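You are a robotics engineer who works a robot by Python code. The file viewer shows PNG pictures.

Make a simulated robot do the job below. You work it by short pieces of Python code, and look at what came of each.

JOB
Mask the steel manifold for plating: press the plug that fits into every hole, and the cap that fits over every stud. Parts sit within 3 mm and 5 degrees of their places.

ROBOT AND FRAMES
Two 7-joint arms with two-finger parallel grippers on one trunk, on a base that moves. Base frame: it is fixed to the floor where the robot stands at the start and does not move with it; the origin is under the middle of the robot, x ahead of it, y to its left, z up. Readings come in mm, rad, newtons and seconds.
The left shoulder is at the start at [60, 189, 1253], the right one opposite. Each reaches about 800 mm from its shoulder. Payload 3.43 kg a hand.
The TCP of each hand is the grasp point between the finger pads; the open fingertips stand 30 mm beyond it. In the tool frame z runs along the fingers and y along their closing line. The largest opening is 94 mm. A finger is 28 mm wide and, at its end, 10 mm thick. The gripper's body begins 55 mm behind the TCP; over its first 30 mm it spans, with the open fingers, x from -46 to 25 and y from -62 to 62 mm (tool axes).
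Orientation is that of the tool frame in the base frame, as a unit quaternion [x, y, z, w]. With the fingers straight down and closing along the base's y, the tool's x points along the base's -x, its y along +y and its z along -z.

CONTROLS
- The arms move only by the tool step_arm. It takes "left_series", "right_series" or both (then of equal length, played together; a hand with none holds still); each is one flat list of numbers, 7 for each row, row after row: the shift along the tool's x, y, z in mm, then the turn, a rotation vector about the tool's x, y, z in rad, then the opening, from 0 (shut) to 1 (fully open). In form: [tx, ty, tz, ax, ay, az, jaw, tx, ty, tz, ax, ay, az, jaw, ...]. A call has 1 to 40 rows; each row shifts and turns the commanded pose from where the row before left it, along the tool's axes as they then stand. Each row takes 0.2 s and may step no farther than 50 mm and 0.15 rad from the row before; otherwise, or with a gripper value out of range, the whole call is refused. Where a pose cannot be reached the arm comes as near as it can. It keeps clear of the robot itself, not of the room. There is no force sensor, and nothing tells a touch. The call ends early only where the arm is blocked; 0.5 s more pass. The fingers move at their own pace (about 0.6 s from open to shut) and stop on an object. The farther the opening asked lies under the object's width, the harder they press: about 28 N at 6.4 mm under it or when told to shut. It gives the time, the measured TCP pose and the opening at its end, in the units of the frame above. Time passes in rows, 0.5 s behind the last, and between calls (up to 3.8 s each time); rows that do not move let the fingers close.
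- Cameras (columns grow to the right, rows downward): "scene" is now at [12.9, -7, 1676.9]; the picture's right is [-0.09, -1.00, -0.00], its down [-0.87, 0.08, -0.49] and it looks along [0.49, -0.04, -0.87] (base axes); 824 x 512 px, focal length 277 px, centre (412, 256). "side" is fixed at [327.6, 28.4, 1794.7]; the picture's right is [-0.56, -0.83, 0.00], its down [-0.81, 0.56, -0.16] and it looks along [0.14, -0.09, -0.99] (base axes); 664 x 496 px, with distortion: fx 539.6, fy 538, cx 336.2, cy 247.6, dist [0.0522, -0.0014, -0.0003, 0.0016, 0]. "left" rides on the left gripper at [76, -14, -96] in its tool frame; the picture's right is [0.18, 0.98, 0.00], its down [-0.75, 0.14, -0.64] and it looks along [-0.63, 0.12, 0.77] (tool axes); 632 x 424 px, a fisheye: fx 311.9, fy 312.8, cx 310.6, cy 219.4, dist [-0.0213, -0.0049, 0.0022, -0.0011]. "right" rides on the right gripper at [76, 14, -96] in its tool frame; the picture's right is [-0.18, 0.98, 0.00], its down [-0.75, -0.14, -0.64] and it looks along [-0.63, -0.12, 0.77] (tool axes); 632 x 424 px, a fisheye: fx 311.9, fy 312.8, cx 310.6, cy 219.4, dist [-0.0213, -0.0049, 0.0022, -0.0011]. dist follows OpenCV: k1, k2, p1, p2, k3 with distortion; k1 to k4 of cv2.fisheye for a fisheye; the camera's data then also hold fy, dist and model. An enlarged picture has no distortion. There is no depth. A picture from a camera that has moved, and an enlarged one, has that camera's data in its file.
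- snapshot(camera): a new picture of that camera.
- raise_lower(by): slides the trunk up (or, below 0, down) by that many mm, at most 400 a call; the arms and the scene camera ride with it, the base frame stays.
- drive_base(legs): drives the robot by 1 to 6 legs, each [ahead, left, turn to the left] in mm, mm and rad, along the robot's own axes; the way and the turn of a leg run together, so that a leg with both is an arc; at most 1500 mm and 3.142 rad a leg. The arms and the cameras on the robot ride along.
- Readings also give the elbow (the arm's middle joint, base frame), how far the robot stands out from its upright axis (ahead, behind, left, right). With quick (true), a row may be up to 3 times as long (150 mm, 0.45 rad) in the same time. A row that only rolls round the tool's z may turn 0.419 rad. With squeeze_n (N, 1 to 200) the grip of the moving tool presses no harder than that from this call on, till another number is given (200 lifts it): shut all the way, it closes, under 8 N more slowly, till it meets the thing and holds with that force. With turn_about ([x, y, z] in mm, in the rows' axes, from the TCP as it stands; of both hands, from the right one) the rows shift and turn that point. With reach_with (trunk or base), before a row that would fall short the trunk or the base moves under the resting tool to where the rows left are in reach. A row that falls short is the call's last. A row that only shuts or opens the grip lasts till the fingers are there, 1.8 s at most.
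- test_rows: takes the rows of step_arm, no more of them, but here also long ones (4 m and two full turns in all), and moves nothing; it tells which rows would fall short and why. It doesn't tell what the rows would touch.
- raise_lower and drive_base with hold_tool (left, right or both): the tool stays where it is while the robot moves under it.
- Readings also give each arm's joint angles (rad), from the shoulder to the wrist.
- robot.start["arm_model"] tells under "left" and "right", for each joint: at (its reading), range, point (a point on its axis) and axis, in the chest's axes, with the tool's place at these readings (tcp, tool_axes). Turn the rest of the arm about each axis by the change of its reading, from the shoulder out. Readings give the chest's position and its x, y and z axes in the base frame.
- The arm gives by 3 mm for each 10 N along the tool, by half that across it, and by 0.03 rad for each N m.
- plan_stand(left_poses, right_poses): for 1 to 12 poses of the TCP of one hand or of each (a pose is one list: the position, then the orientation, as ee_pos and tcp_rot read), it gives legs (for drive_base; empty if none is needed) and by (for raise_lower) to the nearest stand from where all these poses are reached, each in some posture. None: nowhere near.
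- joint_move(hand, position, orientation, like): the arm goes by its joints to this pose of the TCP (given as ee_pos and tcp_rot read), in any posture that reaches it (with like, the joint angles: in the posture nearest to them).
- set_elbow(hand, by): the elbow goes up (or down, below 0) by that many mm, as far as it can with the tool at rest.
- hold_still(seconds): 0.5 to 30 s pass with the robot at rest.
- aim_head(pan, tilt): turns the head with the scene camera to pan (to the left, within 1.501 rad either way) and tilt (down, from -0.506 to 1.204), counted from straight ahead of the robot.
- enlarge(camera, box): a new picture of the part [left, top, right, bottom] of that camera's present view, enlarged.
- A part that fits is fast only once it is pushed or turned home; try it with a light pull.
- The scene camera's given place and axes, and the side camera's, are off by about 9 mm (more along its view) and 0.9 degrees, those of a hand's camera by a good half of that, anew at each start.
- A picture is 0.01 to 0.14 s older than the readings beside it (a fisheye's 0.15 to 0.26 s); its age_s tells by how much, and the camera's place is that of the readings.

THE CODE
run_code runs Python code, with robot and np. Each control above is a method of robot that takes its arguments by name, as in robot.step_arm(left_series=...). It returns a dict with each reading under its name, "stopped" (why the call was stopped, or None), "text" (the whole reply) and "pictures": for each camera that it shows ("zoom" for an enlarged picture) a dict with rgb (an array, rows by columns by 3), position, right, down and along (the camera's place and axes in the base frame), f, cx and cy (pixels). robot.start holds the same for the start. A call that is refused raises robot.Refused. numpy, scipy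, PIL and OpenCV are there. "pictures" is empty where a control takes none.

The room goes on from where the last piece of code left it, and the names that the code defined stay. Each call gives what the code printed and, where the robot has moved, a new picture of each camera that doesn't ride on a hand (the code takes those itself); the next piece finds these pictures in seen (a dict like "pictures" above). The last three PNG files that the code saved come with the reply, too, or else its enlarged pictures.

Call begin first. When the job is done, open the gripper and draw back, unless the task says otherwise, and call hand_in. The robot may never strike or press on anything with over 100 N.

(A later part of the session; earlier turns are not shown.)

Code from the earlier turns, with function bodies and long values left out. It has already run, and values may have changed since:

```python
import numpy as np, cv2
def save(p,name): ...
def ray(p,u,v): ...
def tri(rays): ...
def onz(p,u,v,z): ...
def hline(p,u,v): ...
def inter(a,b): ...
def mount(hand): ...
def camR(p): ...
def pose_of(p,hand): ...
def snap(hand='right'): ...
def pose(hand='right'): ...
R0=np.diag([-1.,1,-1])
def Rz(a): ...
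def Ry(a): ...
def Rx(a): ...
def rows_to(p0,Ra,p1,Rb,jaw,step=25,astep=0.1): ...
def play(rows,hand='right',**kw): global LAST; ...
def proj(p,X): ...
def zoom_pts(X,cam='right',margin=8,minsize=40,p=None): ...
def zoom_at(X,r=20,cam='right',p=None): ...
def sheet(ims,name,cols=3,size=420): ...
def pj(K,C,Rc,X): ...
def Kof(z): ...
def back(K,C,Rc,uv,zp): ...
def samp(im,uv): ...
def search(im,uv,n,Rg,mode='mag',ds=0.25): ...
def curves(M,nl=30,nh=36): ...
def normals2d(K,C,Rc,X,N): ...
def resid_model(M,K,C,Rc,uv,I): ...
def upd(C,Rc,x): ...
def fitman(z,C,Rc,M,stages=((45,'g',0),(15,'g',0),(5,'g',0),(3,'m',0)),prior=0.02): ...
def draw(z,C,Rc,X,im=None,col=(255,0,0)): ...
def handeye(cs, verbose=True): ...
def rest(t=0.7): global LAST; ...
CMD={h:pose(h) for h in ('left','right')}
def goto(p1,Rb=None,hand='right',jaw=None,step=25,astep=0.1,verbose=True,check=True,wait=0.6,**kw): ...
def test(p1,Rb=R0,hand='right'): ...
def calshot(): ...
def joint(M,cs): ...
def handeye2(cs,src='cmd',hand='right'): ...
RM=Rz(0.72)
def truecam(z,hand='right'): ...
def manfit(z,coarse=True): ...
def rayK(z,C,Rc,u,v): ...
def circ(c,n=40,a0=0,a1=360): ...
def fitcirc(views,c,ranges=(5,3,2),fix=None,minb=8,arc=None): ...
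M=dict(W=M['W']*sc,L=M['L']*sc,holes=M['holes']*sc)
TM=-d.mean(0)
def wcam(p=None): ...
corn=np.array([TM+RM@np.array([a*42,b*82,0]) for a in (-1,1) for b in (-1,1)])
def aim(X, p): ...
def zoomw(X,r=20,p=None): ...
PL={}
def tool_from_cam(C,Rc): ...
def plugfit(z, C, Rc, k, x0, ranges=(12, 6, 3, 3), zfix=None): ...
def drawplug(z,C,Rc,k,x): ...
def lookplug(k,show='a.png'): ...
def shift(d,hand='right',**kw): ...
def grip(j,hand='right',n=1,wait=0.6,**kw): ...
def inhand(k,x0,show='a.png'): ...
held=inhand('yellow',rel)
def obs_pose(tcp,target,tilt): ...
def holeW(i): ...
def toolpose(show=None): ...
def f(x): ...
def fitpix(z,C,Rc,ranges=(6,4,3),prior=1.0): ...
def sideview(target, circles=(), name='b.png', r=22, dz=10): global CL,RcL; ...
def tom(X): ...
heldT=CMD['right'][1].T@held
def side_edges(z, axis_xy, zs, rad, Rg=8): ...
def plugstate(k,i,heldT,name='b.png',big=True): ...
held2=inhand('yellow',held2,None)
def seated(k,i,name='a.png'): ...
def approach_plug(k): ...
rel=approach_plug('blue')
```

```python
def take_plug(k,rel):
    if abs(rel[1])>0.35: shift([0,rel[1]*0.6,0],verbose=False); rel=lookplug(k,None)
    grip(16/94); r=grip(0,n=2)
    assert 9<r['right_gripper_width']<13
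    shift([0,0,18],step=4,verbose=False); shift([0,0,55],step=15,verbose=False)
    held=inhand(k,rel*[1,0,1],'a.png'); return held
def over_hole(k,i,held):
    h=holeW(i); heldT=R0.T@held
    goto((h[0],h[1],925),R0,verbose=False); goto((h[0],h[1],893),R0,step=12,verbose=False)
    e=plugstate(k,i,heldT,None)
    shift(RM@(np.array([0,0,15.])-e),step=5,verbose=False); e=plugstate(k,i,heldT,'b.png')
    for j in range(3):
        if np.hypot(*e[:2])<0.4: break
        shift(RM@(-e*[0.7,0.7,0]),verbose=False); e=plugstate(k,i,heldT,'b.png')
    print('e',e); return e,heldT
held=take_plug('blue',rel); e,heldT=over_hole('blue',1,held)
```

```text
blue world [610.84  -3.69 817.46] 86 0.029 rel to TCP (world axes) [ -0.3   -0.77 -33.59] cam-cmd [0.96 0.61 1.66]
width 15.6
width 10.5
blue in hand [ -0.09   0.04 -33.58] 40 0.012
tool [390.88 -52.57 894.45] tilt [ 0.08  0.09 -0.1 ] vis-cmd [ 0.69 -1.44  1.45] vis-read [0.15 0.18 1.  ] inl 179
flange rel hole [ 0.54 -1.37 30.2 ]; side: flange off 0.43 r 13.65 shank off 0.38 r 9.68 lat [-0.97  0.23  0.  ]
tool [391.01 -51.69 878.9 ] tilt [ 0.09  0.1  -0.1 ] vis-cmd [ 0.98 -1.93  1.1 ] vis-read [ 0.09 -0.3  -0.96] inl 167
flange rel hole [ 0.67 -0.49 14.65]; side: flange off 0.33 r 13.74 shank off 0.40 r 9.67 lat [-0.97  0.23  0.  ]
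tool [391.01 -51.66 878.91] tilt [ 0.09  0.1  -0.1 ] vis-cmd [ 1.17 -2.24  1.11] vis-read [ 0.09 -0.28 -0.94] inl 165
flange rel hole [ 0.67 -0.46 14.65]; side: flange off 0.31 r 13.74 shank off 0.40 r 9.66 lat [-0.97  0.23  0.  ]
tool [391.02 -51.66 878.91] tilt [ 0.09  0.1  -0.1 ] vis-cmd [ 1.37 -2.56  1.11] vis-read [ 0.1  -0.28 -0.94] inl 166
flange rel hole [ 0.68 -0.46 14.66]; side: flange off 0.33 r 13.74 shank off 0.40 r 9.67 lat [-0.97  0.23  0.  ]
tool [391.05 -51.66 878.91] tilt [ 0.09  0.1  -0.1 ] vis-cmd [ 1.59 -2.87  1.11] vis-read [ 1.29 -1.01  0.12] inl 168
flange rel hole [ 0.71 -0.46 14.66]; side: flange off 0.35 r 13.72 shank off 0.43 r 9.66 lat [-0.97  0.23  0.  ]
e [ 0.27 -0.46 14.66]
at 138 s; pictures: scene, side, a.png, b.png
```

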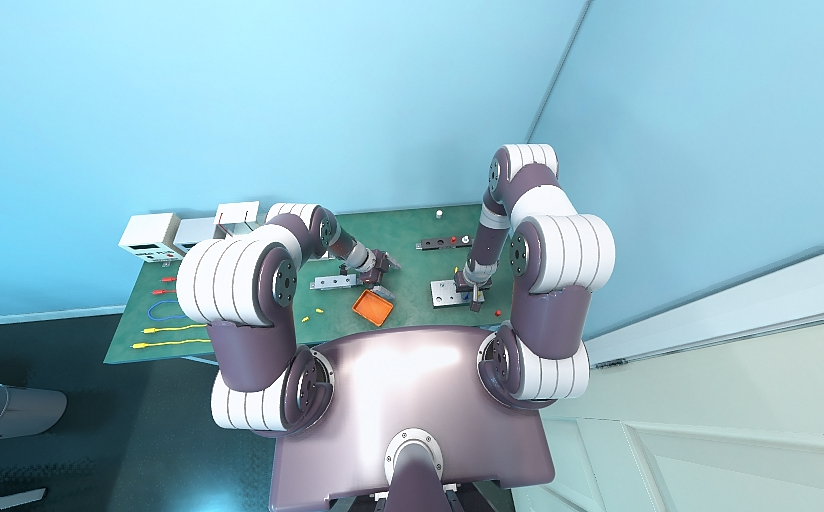

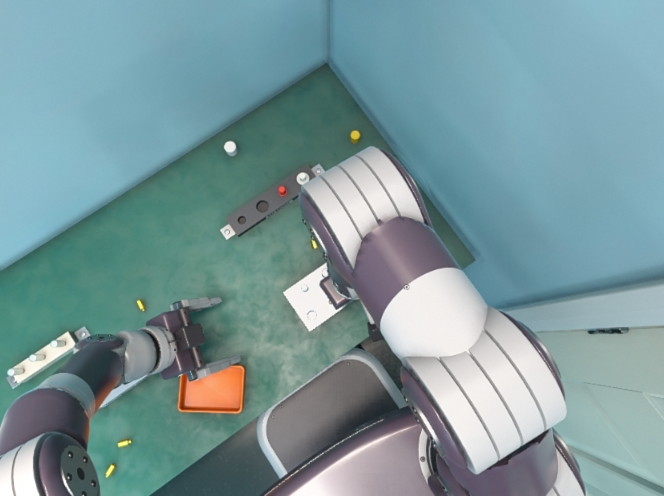

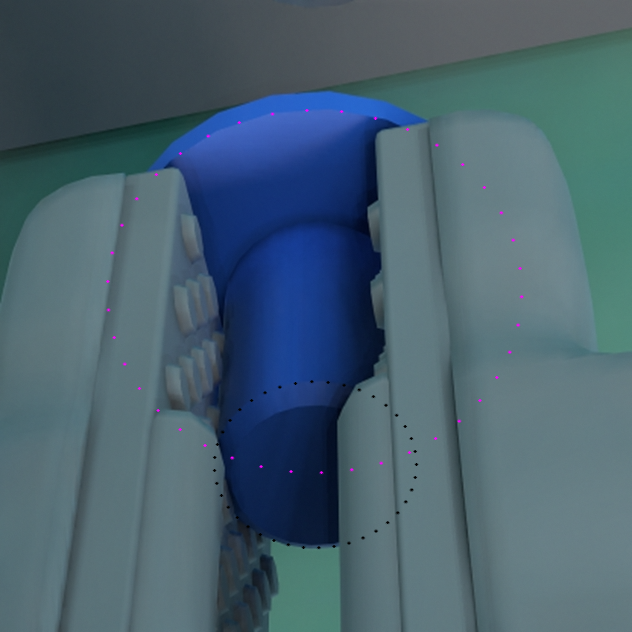

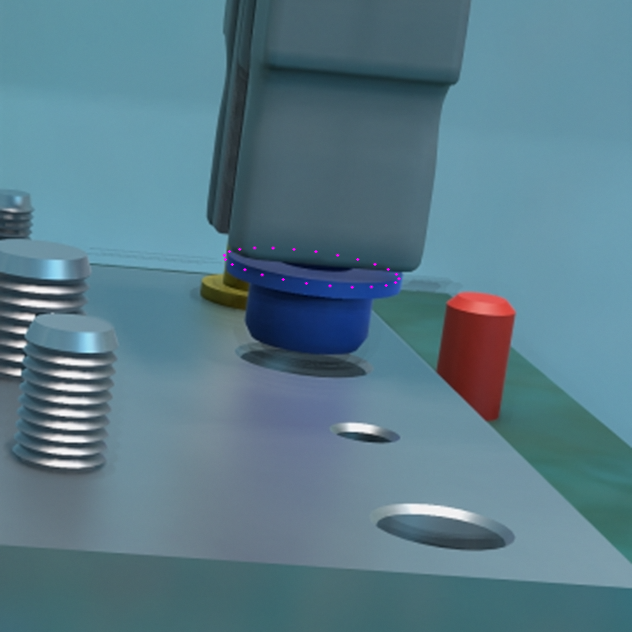

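```python
shift([0.4,-0.5,-2],verbose=False); e=plugstate('blue',1,heldT,None)
assert np.hypot(*e[:2])<1.0
shift([0,0,-4],step=2,verbose=False); e=plugstate('blue',1,heldT,'a.png')
def press_plug(k,i,held,heldT,maxlag=10):
    z0=None; h2=held.copy()
    for j in range(8):
        shift([0,0,-3],step=1.5,verbose=False); e=plugstate(k,i,heldT,'b.png'); h2=inhand(k,h2,None)
        lag=e[2]+TM[2]-held[2]-CMD['right'][0][2]-1.2; fz=e[2]+h2[2]-held[2]
        print('--- flange z %.2f lag %.1f'%(fz,lag))
        if (fz<2.7 and lag>4.5) or lag>maxlag: break
    return fz,lag
fz,lag=press_plug('blue',1,held,heldT)
```

```text
tool [390.84 -51.23 876.88] tilt [ 0.09  0.1  -0.1 ] vis-cmd [ 0.98 -1.95  1.08] vis-read [-0.09 -0.13 -2.01] inl 167
flange rel hole [ 0.5  -0.02 12.63]; side: flange off 0.29 r 13.95 shank off 0.45 r 9.64 lat [-0.97  0.23  0.  ]
tool [390.51 -51.3  873.92] tilt [ 0.09 -0.1  -0.1 ] vis-cmd [ 0.65 -2.02  2.12] vis-read [ 1.06 -1.28  0.61] inl 173
flange rel hole [ 0.3  -0.1   9.66]; side: flange off 0.45 r 13.75 lat [-0.97  0.23  0.  ]
tool [390.68 -51.08 871.88] tilt [-0.12  0.03 -0.09] vis-cmd [ 0.82 -1.8   3.08] vis-read [ 0.69 -0.25 -0.8 ] inl 168
flange rel hole [0.39 0.   7.63]; side: flange off 0.57 r 13.68 lat [-0.97  0.23  0.  ]
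blue in hand [ -0.13   0.02 -33.58] 39 0.027
--- flange z 7.62 lag 1.9
tool [390.68 -51.23 870.34] tilt [ 0.05  0.04 -0.09] vis-cmd [ 0.82 -1.95  4.54] vis-read [ 0.27 -0.52  0.2 ] inl 164
flange rel hole [ 0.38 -0.05  6.09]; side: flange off 0.43 r 13.60 lat [-0.97  0.23  0.  ]
blue in hand [ -0.08   0.04 -33.59] 34 0.016
--- flange z 6.07 lag 3.3
tool [390.69 -51.27 866.38] tilt [ 0.06  0.07 -0.09] vis-cmd [ 0.83 -1.99  3.58] vis-read [ 0.32 -0.73 -0.88] inl 168
flange rel hole [ 0.38 -0.08  2.13]; side: flange off 0.51 r 13.63 lat [-0.97  0.23  0.  ]
blue in hand [ -0.18   0.04 -33.61] 34 0.015
--- flange z 2.10 lag 2.4
tool [390.71 -51.25 865.93] tilt [ 0.04  0.06 -0.09] vis-cmd [ 0.85 -1.97  6.13] vis-read [ 0.34 -0.75 -0.94] inl 170
flange rel hole [ 0.4  -0.07  1.68]; side: flange off 0.56 r 13.63 lat [-0.97  0.23  0.  ]
blue in hand [ -0.15   0.03 -33.61] 35 0.021
--- flange z 1.65 lag 4.9
at 146 s; pictures: scene, side, a.png, b.png
```

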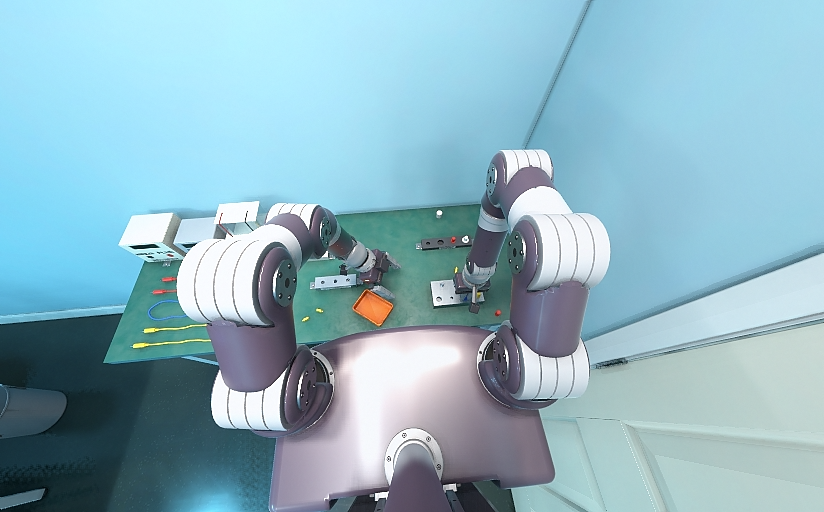

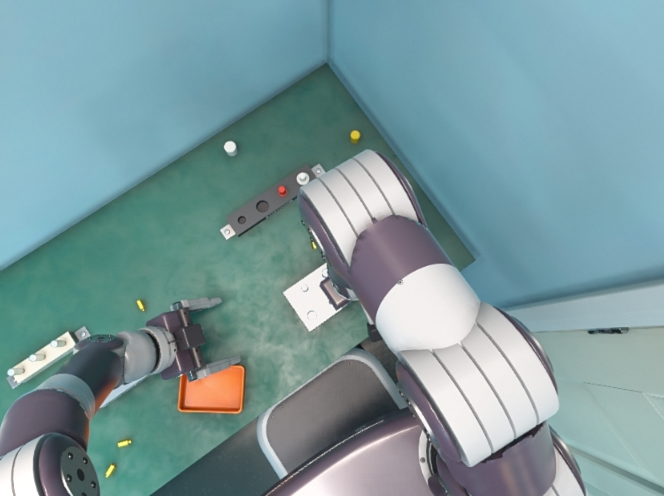

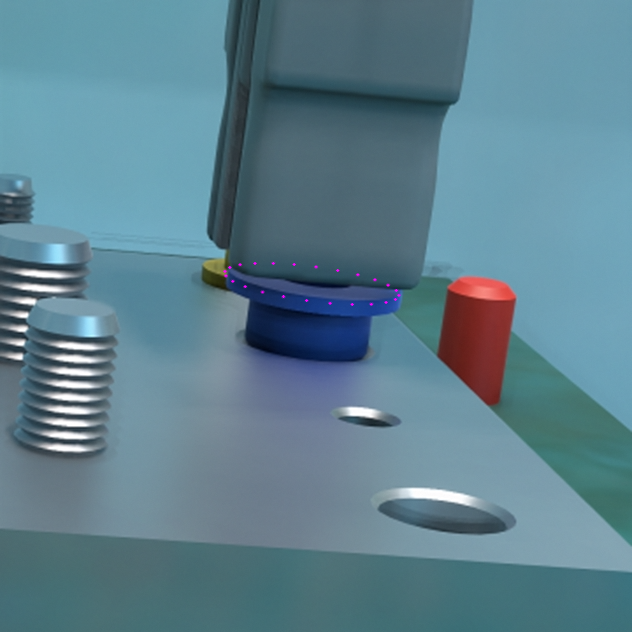

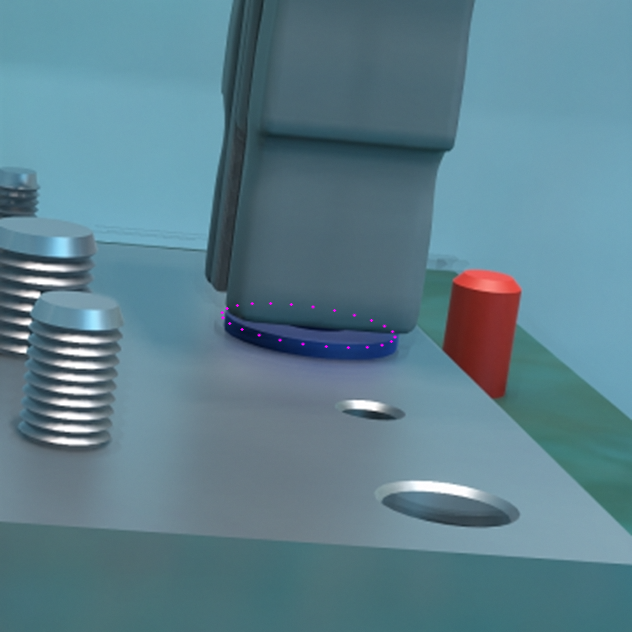

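```python
def pull_release(k,i,heldT,lag,fz):
    shift([0,0,-1.5],verbose=False)
    shift([0,0,lag+1.5+2.0],step=2,verbose=False); e=plugstate(k,i,heldT,None); print('pull: rose by %.2f'%(e[2]-fz))
    ok=e[2]-fz<0.7
    shift([0,0,-6],step=2,verbose=False); shift([0,0,3.5],step=2,verbose=False)
    assert ok
    grip(24/94,n=2); shift([0,0,25],step=8,verbose=False); shift([0,0,30],step=15,verbose=False)
    seated(k,i)
pull_release('blue',1,heldT,lag,fz)
rel=approach_plug('red'); save(zoomw(PL['red']['fl'][:3]+[0,0,10],35),'c.png')
```

```text
tool [390.72 -51.3  865.97] tilt [ 0.12  0.08 -0.09] vis-cmd [ 0.87 -2.02 -0.77] vis-read [ 0.38 -0.74 -0.96] inl 171
flange rel hole [ 0.4  -0.08  1.71]; side: flange off 0.49 r 13.67 lat [-0.97  0.23  0.  ]
pull: rose by 0.07
width 24.5
blue seat [ 0.24 -0.01  1.85] 88 0.023
red world [611.78 -50.12 816.7 ] 88 0.035 rel to TCP (world axes) [  0.73   0.37 -65.8 ] cam-cmd [ 0.68 -0.26  2.5 ]
red world [611.7  -50.32 817.56] 87 0.032 rel to TCP (world axes) [ -0.45   0.82 -40.48] cam-cmd [ 1.05 -1.28  1.85]
red world [610.92 -51.43 817.95] 88 0.037 rel to TCP (world axes) [ -0.53   0.1  -34.6 ] cam-cmd [ 0.66 -2.24  2.83]
at 163 s; pictures: scene, side, a.png, b.png, c.png
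```

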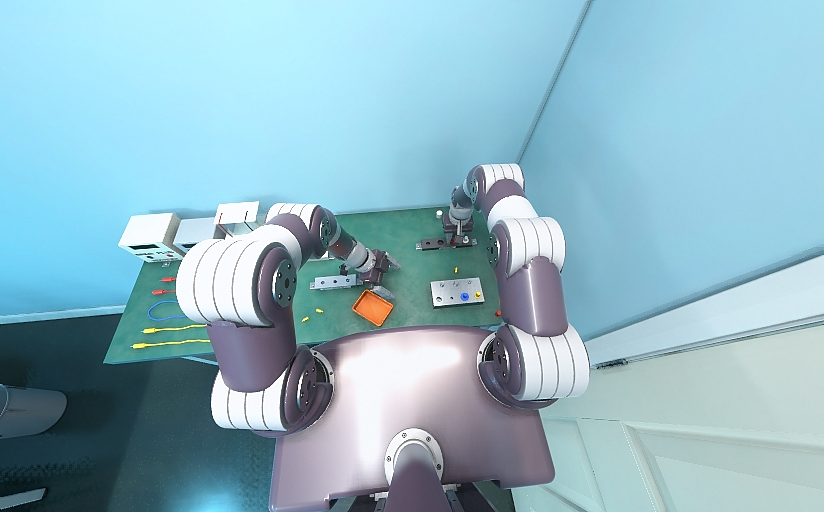

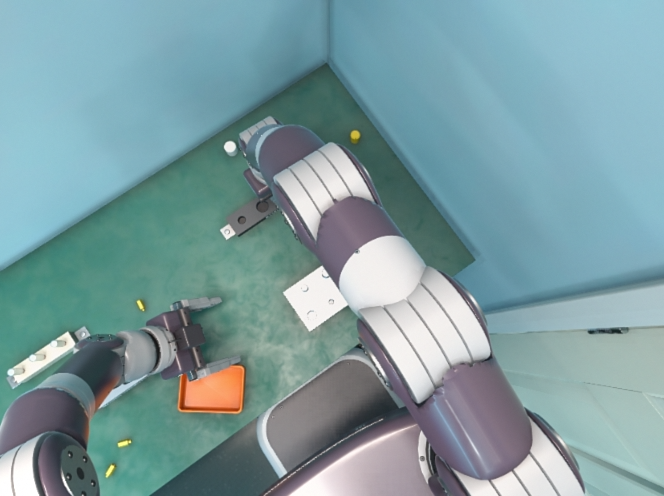

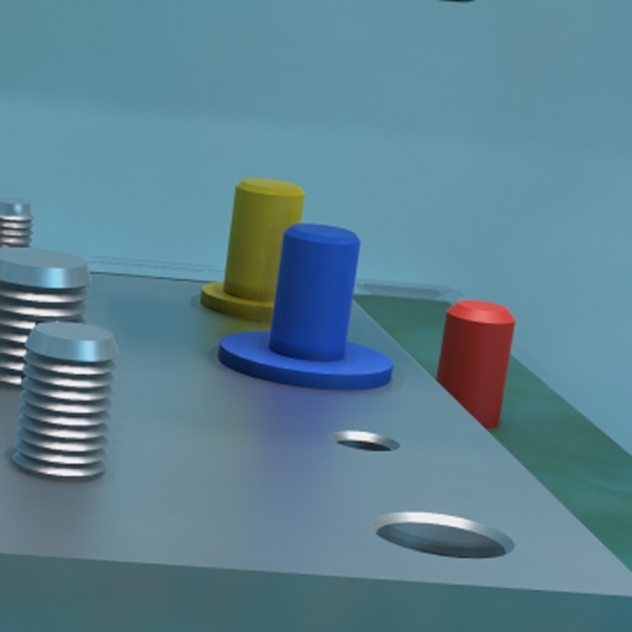

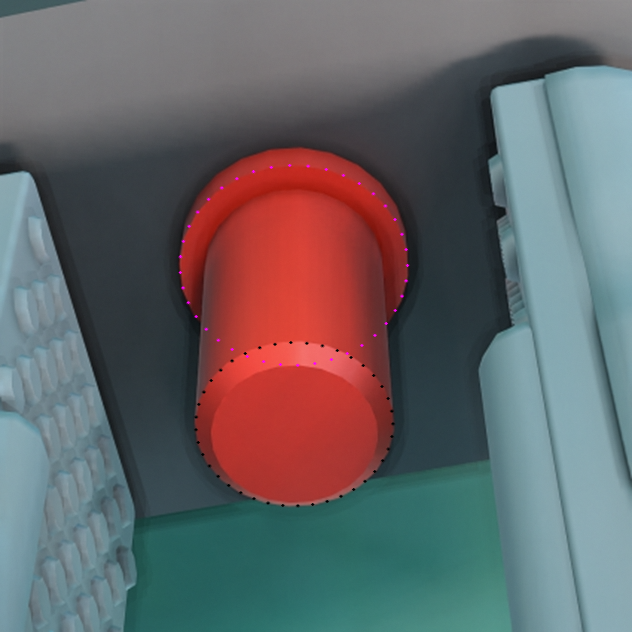

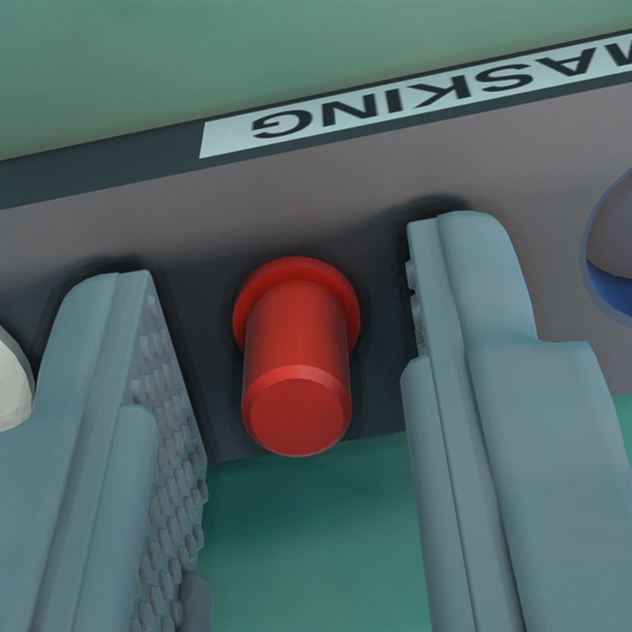

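```python
_curves=curves; FILLED={0,1}
def curves(M,nl=45,nh=36):
    X,N,I=_curves(M,nl,nh); m=~np.isin(I,[4+i for i in FILLED]); return X[m],N[m],I[m]
def over_hole(k,i,held):
    h=holeW(i); heldT=R0.T@held
    goto((h[0],h[1],925),R0,verbose=False); goto((h[0],h[1],893),R0,step=12,verbose=False)
    e=plugstate(k,i,heldT,None)
    shift(RM@(np.array([0,0,18.])-e),step=5,verbose=False); e=plugstate(k,i,heldT,'b.png')
    for zt in (15.5,13.2):
        shift(RM@((np.array([0,0,zt])-e)*[0.8,0.8,1]),verbose=False); e=plugstate(k,i,heldT,'b.png')
    print('e',e); return e,heldT
held=take_plug('red',rel); e,heldT=over_hole('red',2,held); toolpose('c.png')
```

```text
width 15.5
width 10.6
red in hand [ -0.42   0.09 -34.63] 51 0.028
tool [390.02 -10.9  895.14] tilt [ 0.14  0.18 -0.1 ] vis-cmd [ 0.36 -1.78  2.14] vis-read [-0.88 -0.8   0.26] inl 205
flange rel hole [-0.19 -1.61 29.83]; side: flange off 0.48 r 7.63 shank off 0.48 r 3.64 lat [-0.96  0.26  0.  ]
tool [391.25  -9.22 883.54] tilt [ 0.15  0.18 -0.1 ] vis-cmd [ 0.92 -1.71  2.37] vis-read [ 0.89 -1.25 -0.12] inl 190
flange rel hole [ 1.06  0.07 18.23]; side: flange off 0.51 r 7.65 shank off 0.53 r 3.63 lat [-0.97  0.26  0.  ]
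tool [391.03  -9.22 881.4 ] tilt [ 0.14  0.18 -0.1 ] vis-cmd [ 1.11 -1.66  2.96] vis-read [ 0.46 -0.95 -0.  ] inl 177
flange rel hole [ 0.84  0.06 16.09]; side: flange off 0.52 r 7.62 shank off 0.54 r 3.63 lat [-0.97  0.26  0.  ]
tool [390.49  -9.19 878.27] tilt [ 0.15  0.18 -0.1 ] vis-cmd [ 0.8  -1.57  2.72] vis-read [-1.24 -1.23 -0.22] inl 179
flange rel hole [ 0.31  0.1  12.96]; side: flange off 0.47 r 7.66 shank off 0.52 r 3.64 lat [-0.96  0.26  0.  ]
e [-0.23  0.1  12.96]
tool [390.49  -9.19 878.27] tilt [ 0.15  0.18 -0.1 ] vis-cmd [ 0.8  -1.57  2.72] vis-read [-1.24 -1.23 -0.21] inl 178
at 178 s; pictures: scene, side, a.png, b.png, c.png
```

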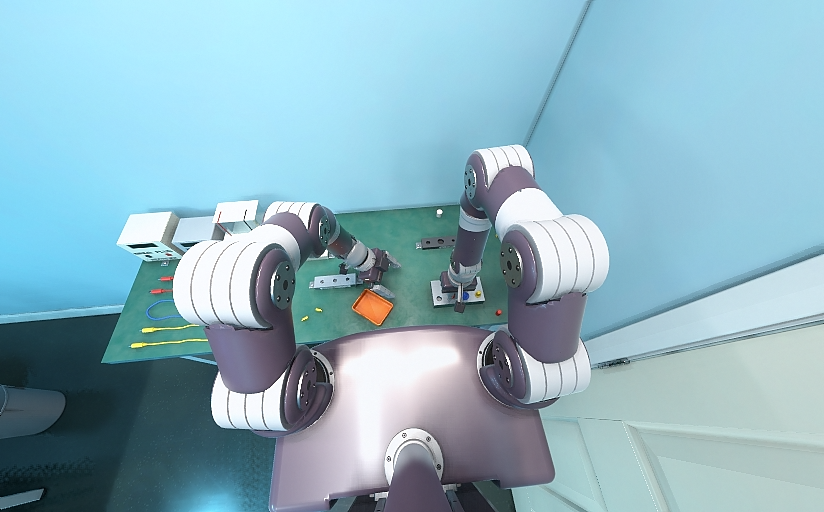

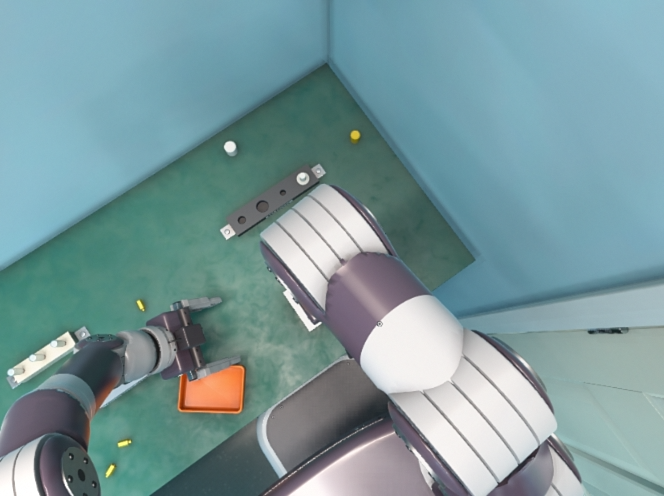

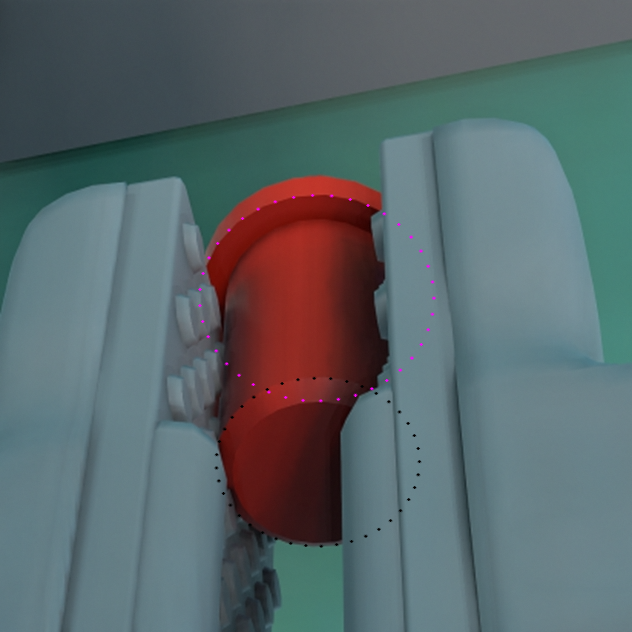

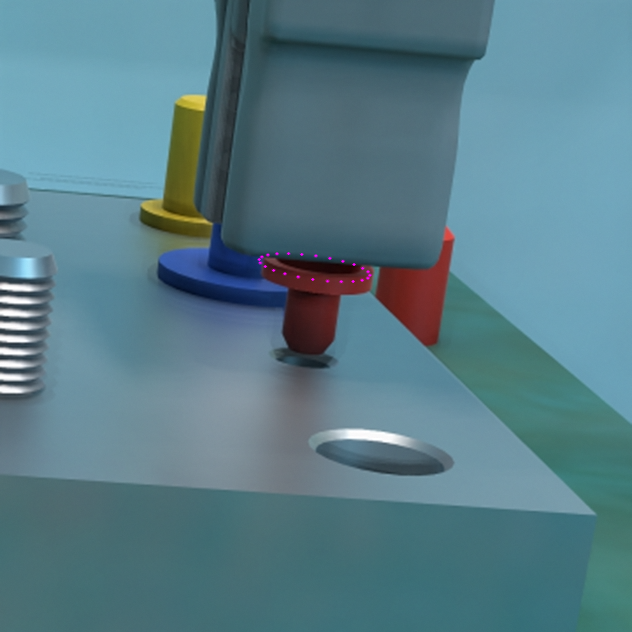

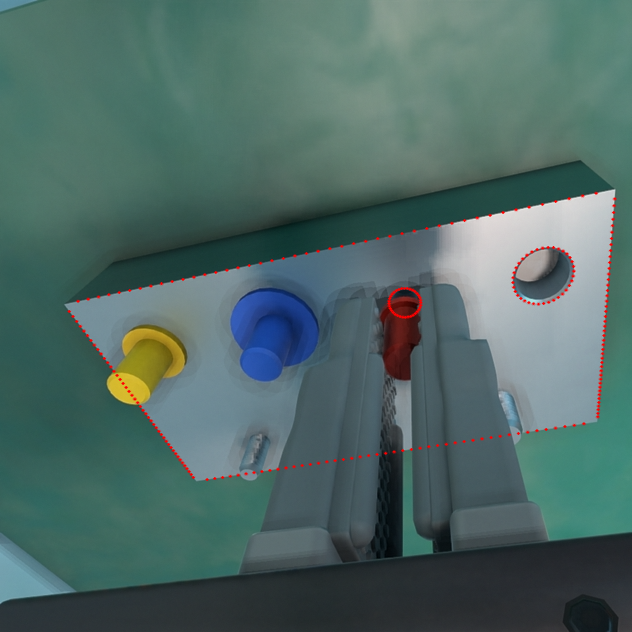

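```python
def press_plug(k,i,held,heldT,maxlag=10):
    h2=held.copy(); e=plugstate(k,i,heldT,None); n0=e[2]-CMD['right'][0][2]
    shift([0,0,-4],step=2,verbose=False); e=plugstate(k,i,heldT,'a.png')
    assert e[2]<10.8 and np.hypot(*e[:2])<1.0
    for j in range(8):
        shift([0,0,-3],step=1.5,verbose=False); e=plugstate(k,i,heldT,'b.png'); h2=inhand(k,h2,None)
        lag=e[2]-CMD['right'][0][2]-n0; fz=e[2]+h2[2]-held[2]
        print('--- flange z %.2f lag %.1f'%(fz,lag))
        if (fz<2.7 and lag>4.5) or lag>maxlag: break
    return fz,lag
fz,lag=press_plug('red',2,held,heldT)
```

```text
tool [390.49  -9.2  878.27] tilt [ 0.15  0.18 -0.09] vis-cmd [ 0.8  -1.58  2.72] vis-read [-1.24 -1.23 -0.21] inl 178
flange rel hole [ 0.31  0.1  12.97]; side: flange off 0.48 r 7.66 shank off 0.52 r 3.64 lat [-0.96  0.26  0.  ]
tool [390.54  -9.28 874.83] tilt [ 0.14  0.12 -0.1 ] vis-cmd [ 0.84 -1.66  3.28] vis-read [ 0.01 -1.28  0.45] inl 179
flange rel hole [0.39 0.   9.52]; side: flange off 0.44 r 7.67 lat [-0.96  0.26  0.  ]
tool [390.55  -9.27 872.64] tilt [ 0.09  0.13 -0.09] vis-cmd [ 0.86 -1.65  4.09] vis-read [ 0.58 -1.19 -0.08] inl 180
flange rel hole [ 0.4  -0.01  7.33]; side: flange off 0.47 r 7.64 lat [-0.97  0.26  0.  ]
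red in hand [ -0.43   0.07 -34.65] 54 0.019
--- flange z 7.32 lag 1.4
tool [390.59  -9.25 871.2 ] tilt [ 0.1   0.15 -0.1 ] vis-cmd [ 0.89 -1.63  5.65] vis-read [-0.11 -1.98 -0.03] inl 177
flange rel hole [0.42 0.02 5.9 ]; side: flange off 0.48 r 7.64 lat [-0.97  0.26  0.  ]
red in hand [ -0.38   0.04 -34.68] 55 0.026
--- flange z 5.85 lag 2.9
tool [390.61  -9.25 867.74] tilt [ 0.12  0.17 -0.11] vis-cmd [ 0.92 -1.63  5.19] vis-read [ 0.28 -0.55  0.01] inl 170
flange rel hole [0.43 0.03 2.44]; side: flange off 0.50 r 7.67 lat [-0.97  0.26  0.  ]
red in hand [ -0.42   0.02 -34.67] 52 0.022
--- flange z 2.40 lag 2.5
tool [390.6   -9.19 866.96] tilt [ 0.03  0.17 -0.09] vis-cmd [ 0.91 -1.57  7.41] vis-read [ 0.13 -0.79 -1.15] inl 173
flange rel hole [0.42 0.03 1.65]; side: flange off 0.50 r 7.66 lat [-0.97  0.26  0.  ]
red in hand [ -0.39   0.03 -34.68] 51 0.021
--- flange z 1.61 lag 4.7
at 184 s; pictures: scene, side, a.png, b.png
```

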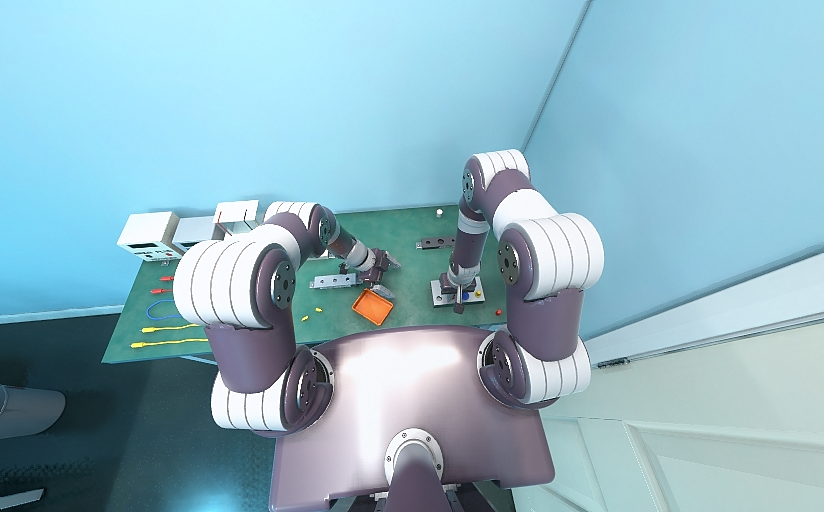

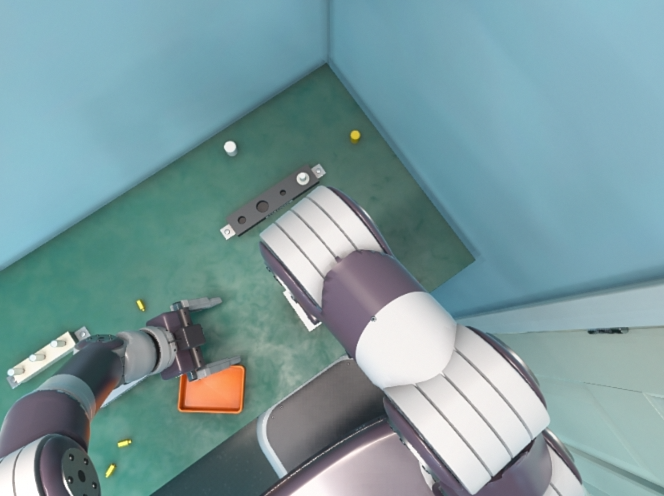

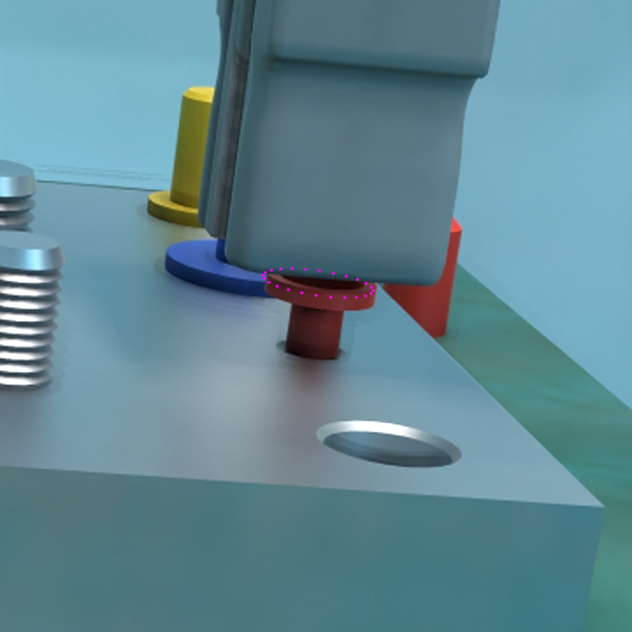

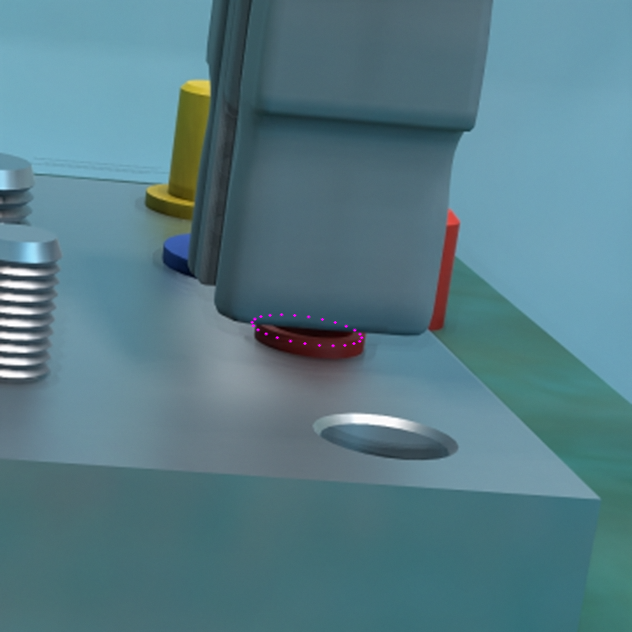

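```python
FILLED.add(2)
pull_release('red',2,heldT,lag,fz)
rel=approach_plug('white'); save(zoomw(PL['white']['fl'][:3]+[0,0,10],35),'c.png')
```

```text
tool [390.58  -9.26 867.04] tilt [ 0.11  0.14 -0.07] vis-cmd [ 0.89 -1.64  0.8 ] vis-read [ 0.35  0.26 -0.21] inl 170
flange rel hole [0.42 0.01 1.73]; side: flange off 0.49 r 7.67 lat [-0.97  0.26  0.  ]
pull: rose by 0.12
width 24.6
red seat [0.29 0.   1.75] 86 0.022
white world [611.78 -96.63 816.22] 90 0.027 rel to TCP (world axes) [  1.02   2.34 -66.76] cam-cmd [-0.24 -2.7   2.98]
white world [611.52 -96.26 817.61] 87 0.031 rel to TCP (world axes) [ -0.32  -0.01 -40.94] cam-cmd [-0.18 -2.32  3.31]
white world [611.92 -96.28 817.57] 88 0.037 rel to TCP (world axes) [  0.08  -0.25 -33.17] cam-cmd [ 0.05 -2.1   2.44]
at 202 s; pictures: scene, side, a.png, b.png, c.png
```

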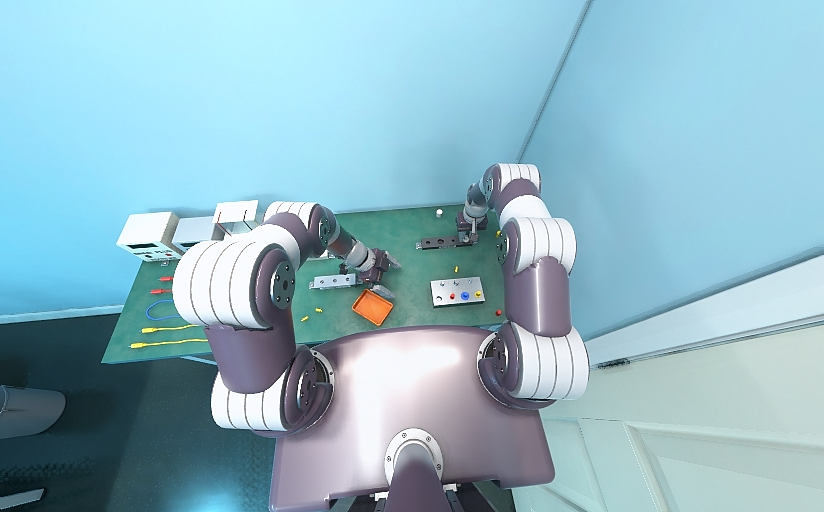

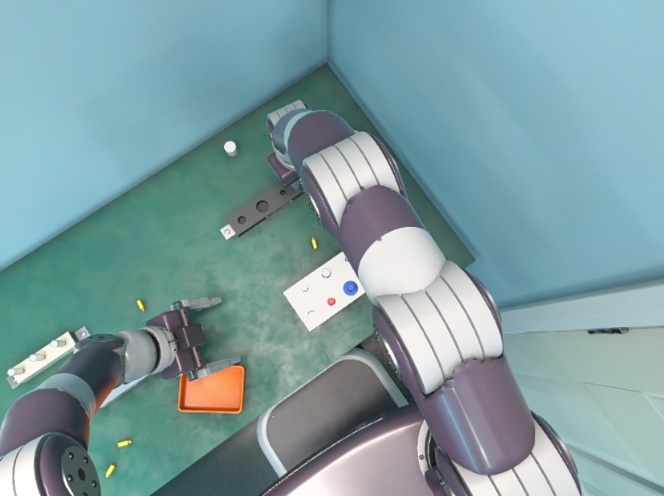

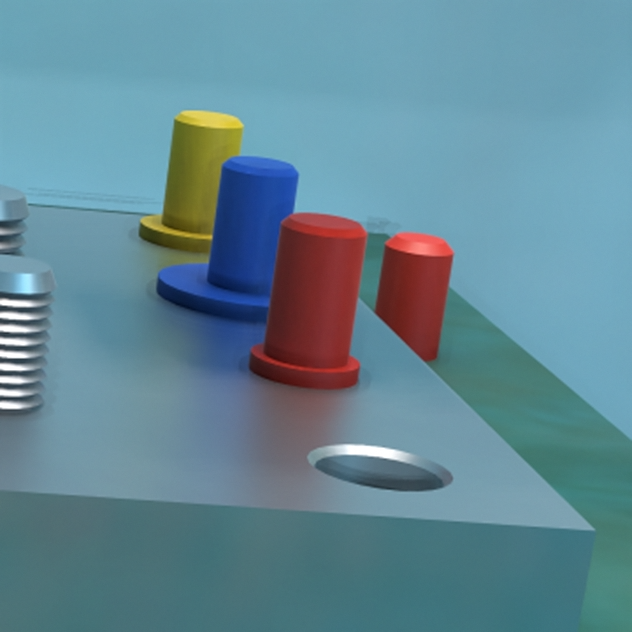

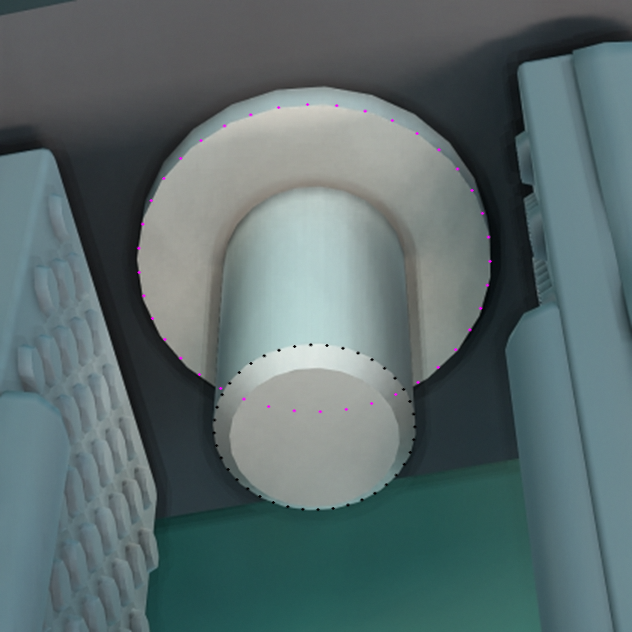

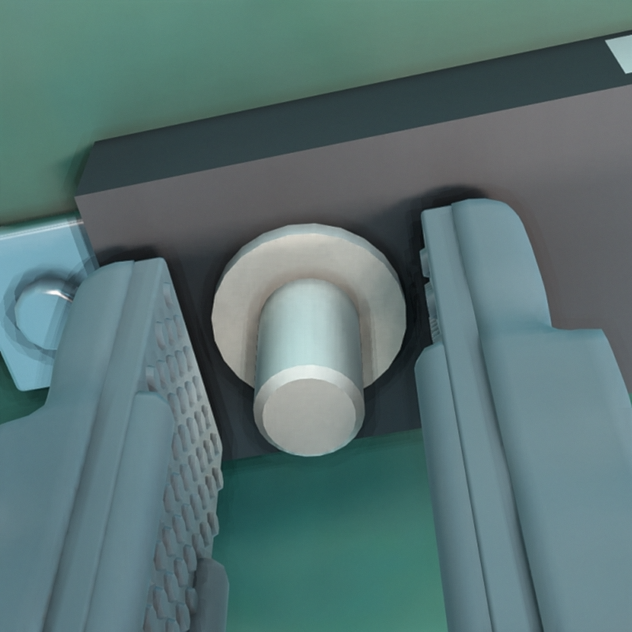

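```python
held=take_plug('white',rel); e,heldT=over_hole('white',3,held); toolpose('c.png')
```

```text
width 15.3
width 10.7
white in hand [  0.39   0.01 -33.34] 44 0.033
tool [389.22  29.95 894.35] tilt [ 0.1   0.12 -0.04] vis-cmd [ 0.11 -2.93  1.35] vis-read [ 0.25 -0.69  0.36] inl 139
flange rel hole [ 0.4  -2.87 30.34]; side: flange off 0.54 r 11.71 shank off 0.56 r 7.72 lat [-0.96  0.3   0.  ]
tool [390.06  33.59 881.54] tilt [ 0.09  0.13 -0.04] vis-cmd [ 0.8  -2.16  0.88] vis-read [-0.67 -0.17  0.66] inl 117
flange rel hole [ 1.28  0.76 17.52]; side: flange off 0.53 r 11.71 shank off 0.55 r 7.73 lat [-0.95  0.3   0.  ]
tool [389.86  32.79 880.79] tilt [ 0.06  0.13 -0.04] vis-cmd [ 1.15 -2.34  2.15] vis-read [ 0.15 -0.75 -0.04] inl 122
flange rel hole [ 1.06 -0.05 16.77]; side: flange off 0.53 r 11.72 shank off 0.56 r 7.73 lat [-0.95  0.3   0.  ]
tool [389.37  33.07 877.01] tilt [ 0.05  0.13 -0.04] vis-cmd [ 1.04 -2.1   1.94] vis-read [ 0.22 -0.94 -0.39] inl 122
flange rel hole [ 0.58  0.22 12.99]; side: flange off 0.59 r 11.71 shank off 0.66 r 7.68 lat [-0.95  0.3   0.  ]
e [-0.11  0.22 12.99]
tool [389.36  33.05 877.05] tilt [ 0.07  0.13 -0.03] vis-cmd [ 1.03 -2.12  1.98] vis-read [ 0.21 -0.96 -0.34] inl 122
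at 217 s; pictures: scene, side, a.png, b.png, c.png
```

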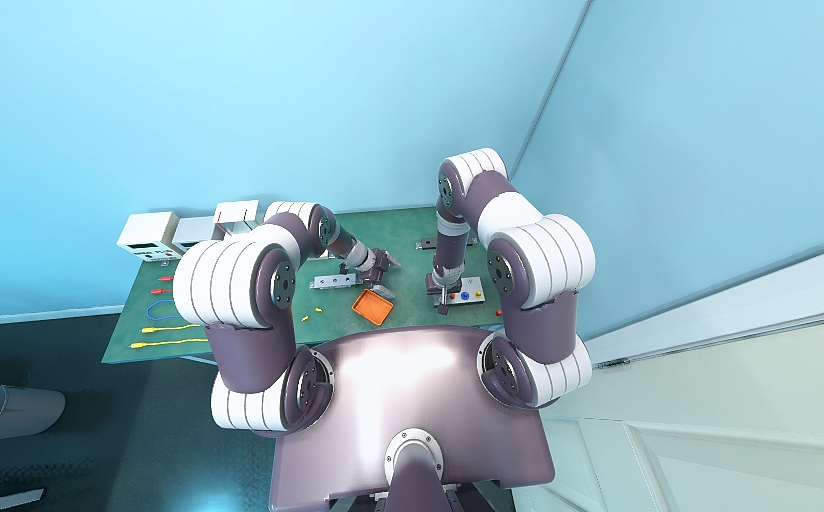

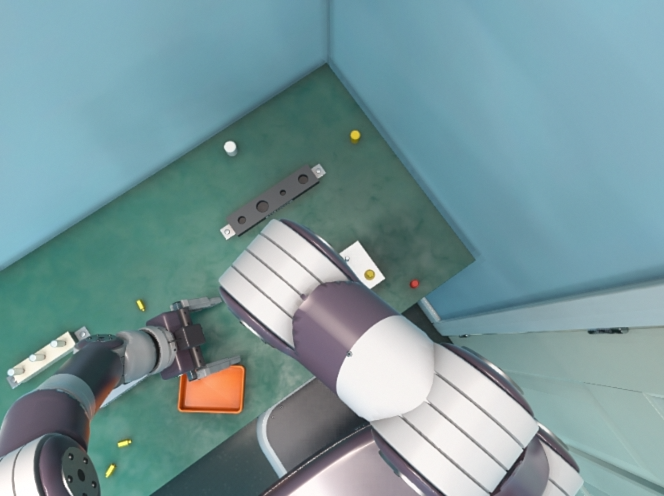

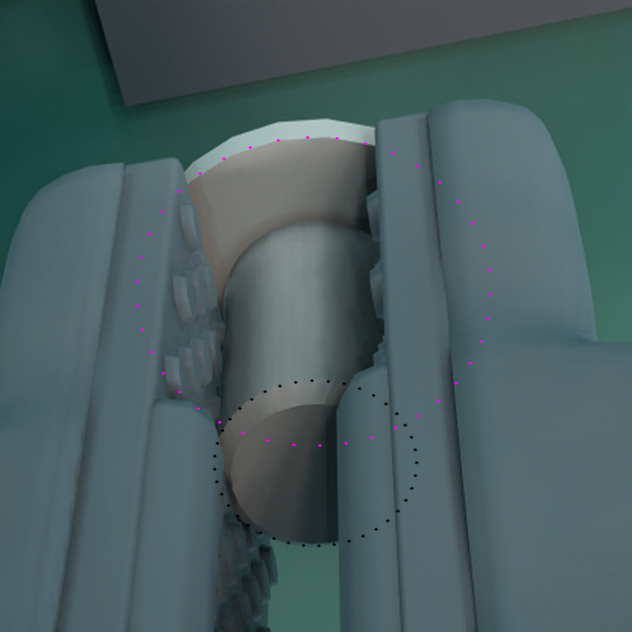

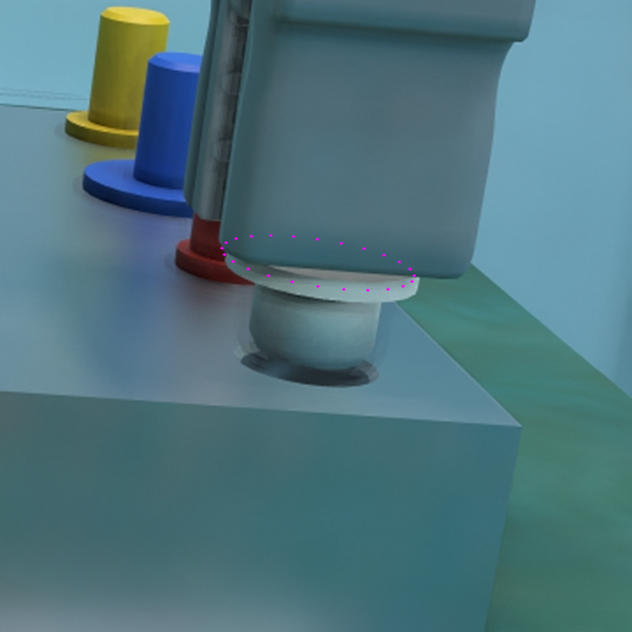

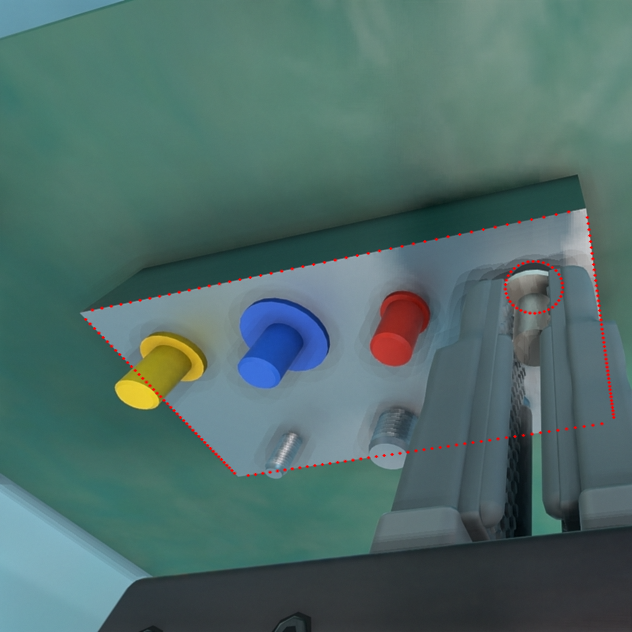

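```python
FILLED.add(3)
fz,lag=press_plug('white',3,held,heldT)
```

```text
tool [389.37  33.06 877.02] tilt [ 0.05  0.13 -0.04] vis-cmd [ 1.05 -2.11  1.95] vis-read [ 0.22 -0.95 -0.38] inl 118
flange rel hole [ 0.58  0.22 13.  ]; side: flange off 0.63 r 11.72 shank off 0.69 r 7.69 lat [-0.95  0.3   0.  ]
tool [389.3   32.84 873.57] tilt [ 0.05  0.1  -0.03] vis-cmd [ 0.98 -2.33  2.5 ] vis-read [-0.12 -0.39 -0.31] inl 117
flange rel hole [ 0.52 -0.    9.55]; side: flange off 0.52 r 11.74 lat [-0.95  0.3   0.  ]
tool [389.31  33.07 871.4 ] tilt [-0.16  0.14 -0.1 ] vis-cmd [ 0.98 -2.1   3.33] vis-read [-0.8   0.32  0.37] inl 115
flange rel hole [0.51 0.1  7.38]; side: flange off 0.62 r 11.64 lat [-0.95  0.3   0.  ]
white in hand [  0.34  -0.11 -33.34] 39 0.018
--- flange z 7.38 lag 1.4
tool [389.27  32.93 869.93] tilt [-0.03  0.09 -0.09] vis-cmd [ 0.95 -2.24  4.86] vis-read [ 0.29  1.31 -0.37] inl 113
flange rel hole [0.5  0.04 5.91]; side: flange off 0.59 r 11.72 lat [-0.95  0.3   0.  ]
white in hand [  0.33  -0.04 -33.31] 42 0.024
--- flange z 5.94 lag 2.9
tool [389.31  32.89 866.83] tilt [ 0.01  0.1  -0.05] vis-cmd [ 0.98 -2.27  4.76] vis-read [-0.65 -0.02  0.3 ] inl 112
flange rel hole [0.53 0.03 2.81]; side: flange off 0.52 r 11.76 lat [-0.95  0.3   0.  ]
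white in hand [  0.29  -0.05 -33.28] 45 0.022
--- flange z 2.87 lag 2.8
tool [389.29  32.86 865.56] tilt [ 0.03  0.12 -0.05] vis-cmd [ 0.97 -2.3   6.49] vis-read [-0.63 -0.09  0.58] inl 112
flange rel hole [0.51 0.01 1.55]; side: flange off 0.46 r 11.74 lat [-0.95  0.3   0.  ]
white in hand [  0.26  -0.06 -33.25] 45 0.021
--- flange z 1.64 lag 4.5
at 224 s; pictures: scene, side, a.png, b.png
```

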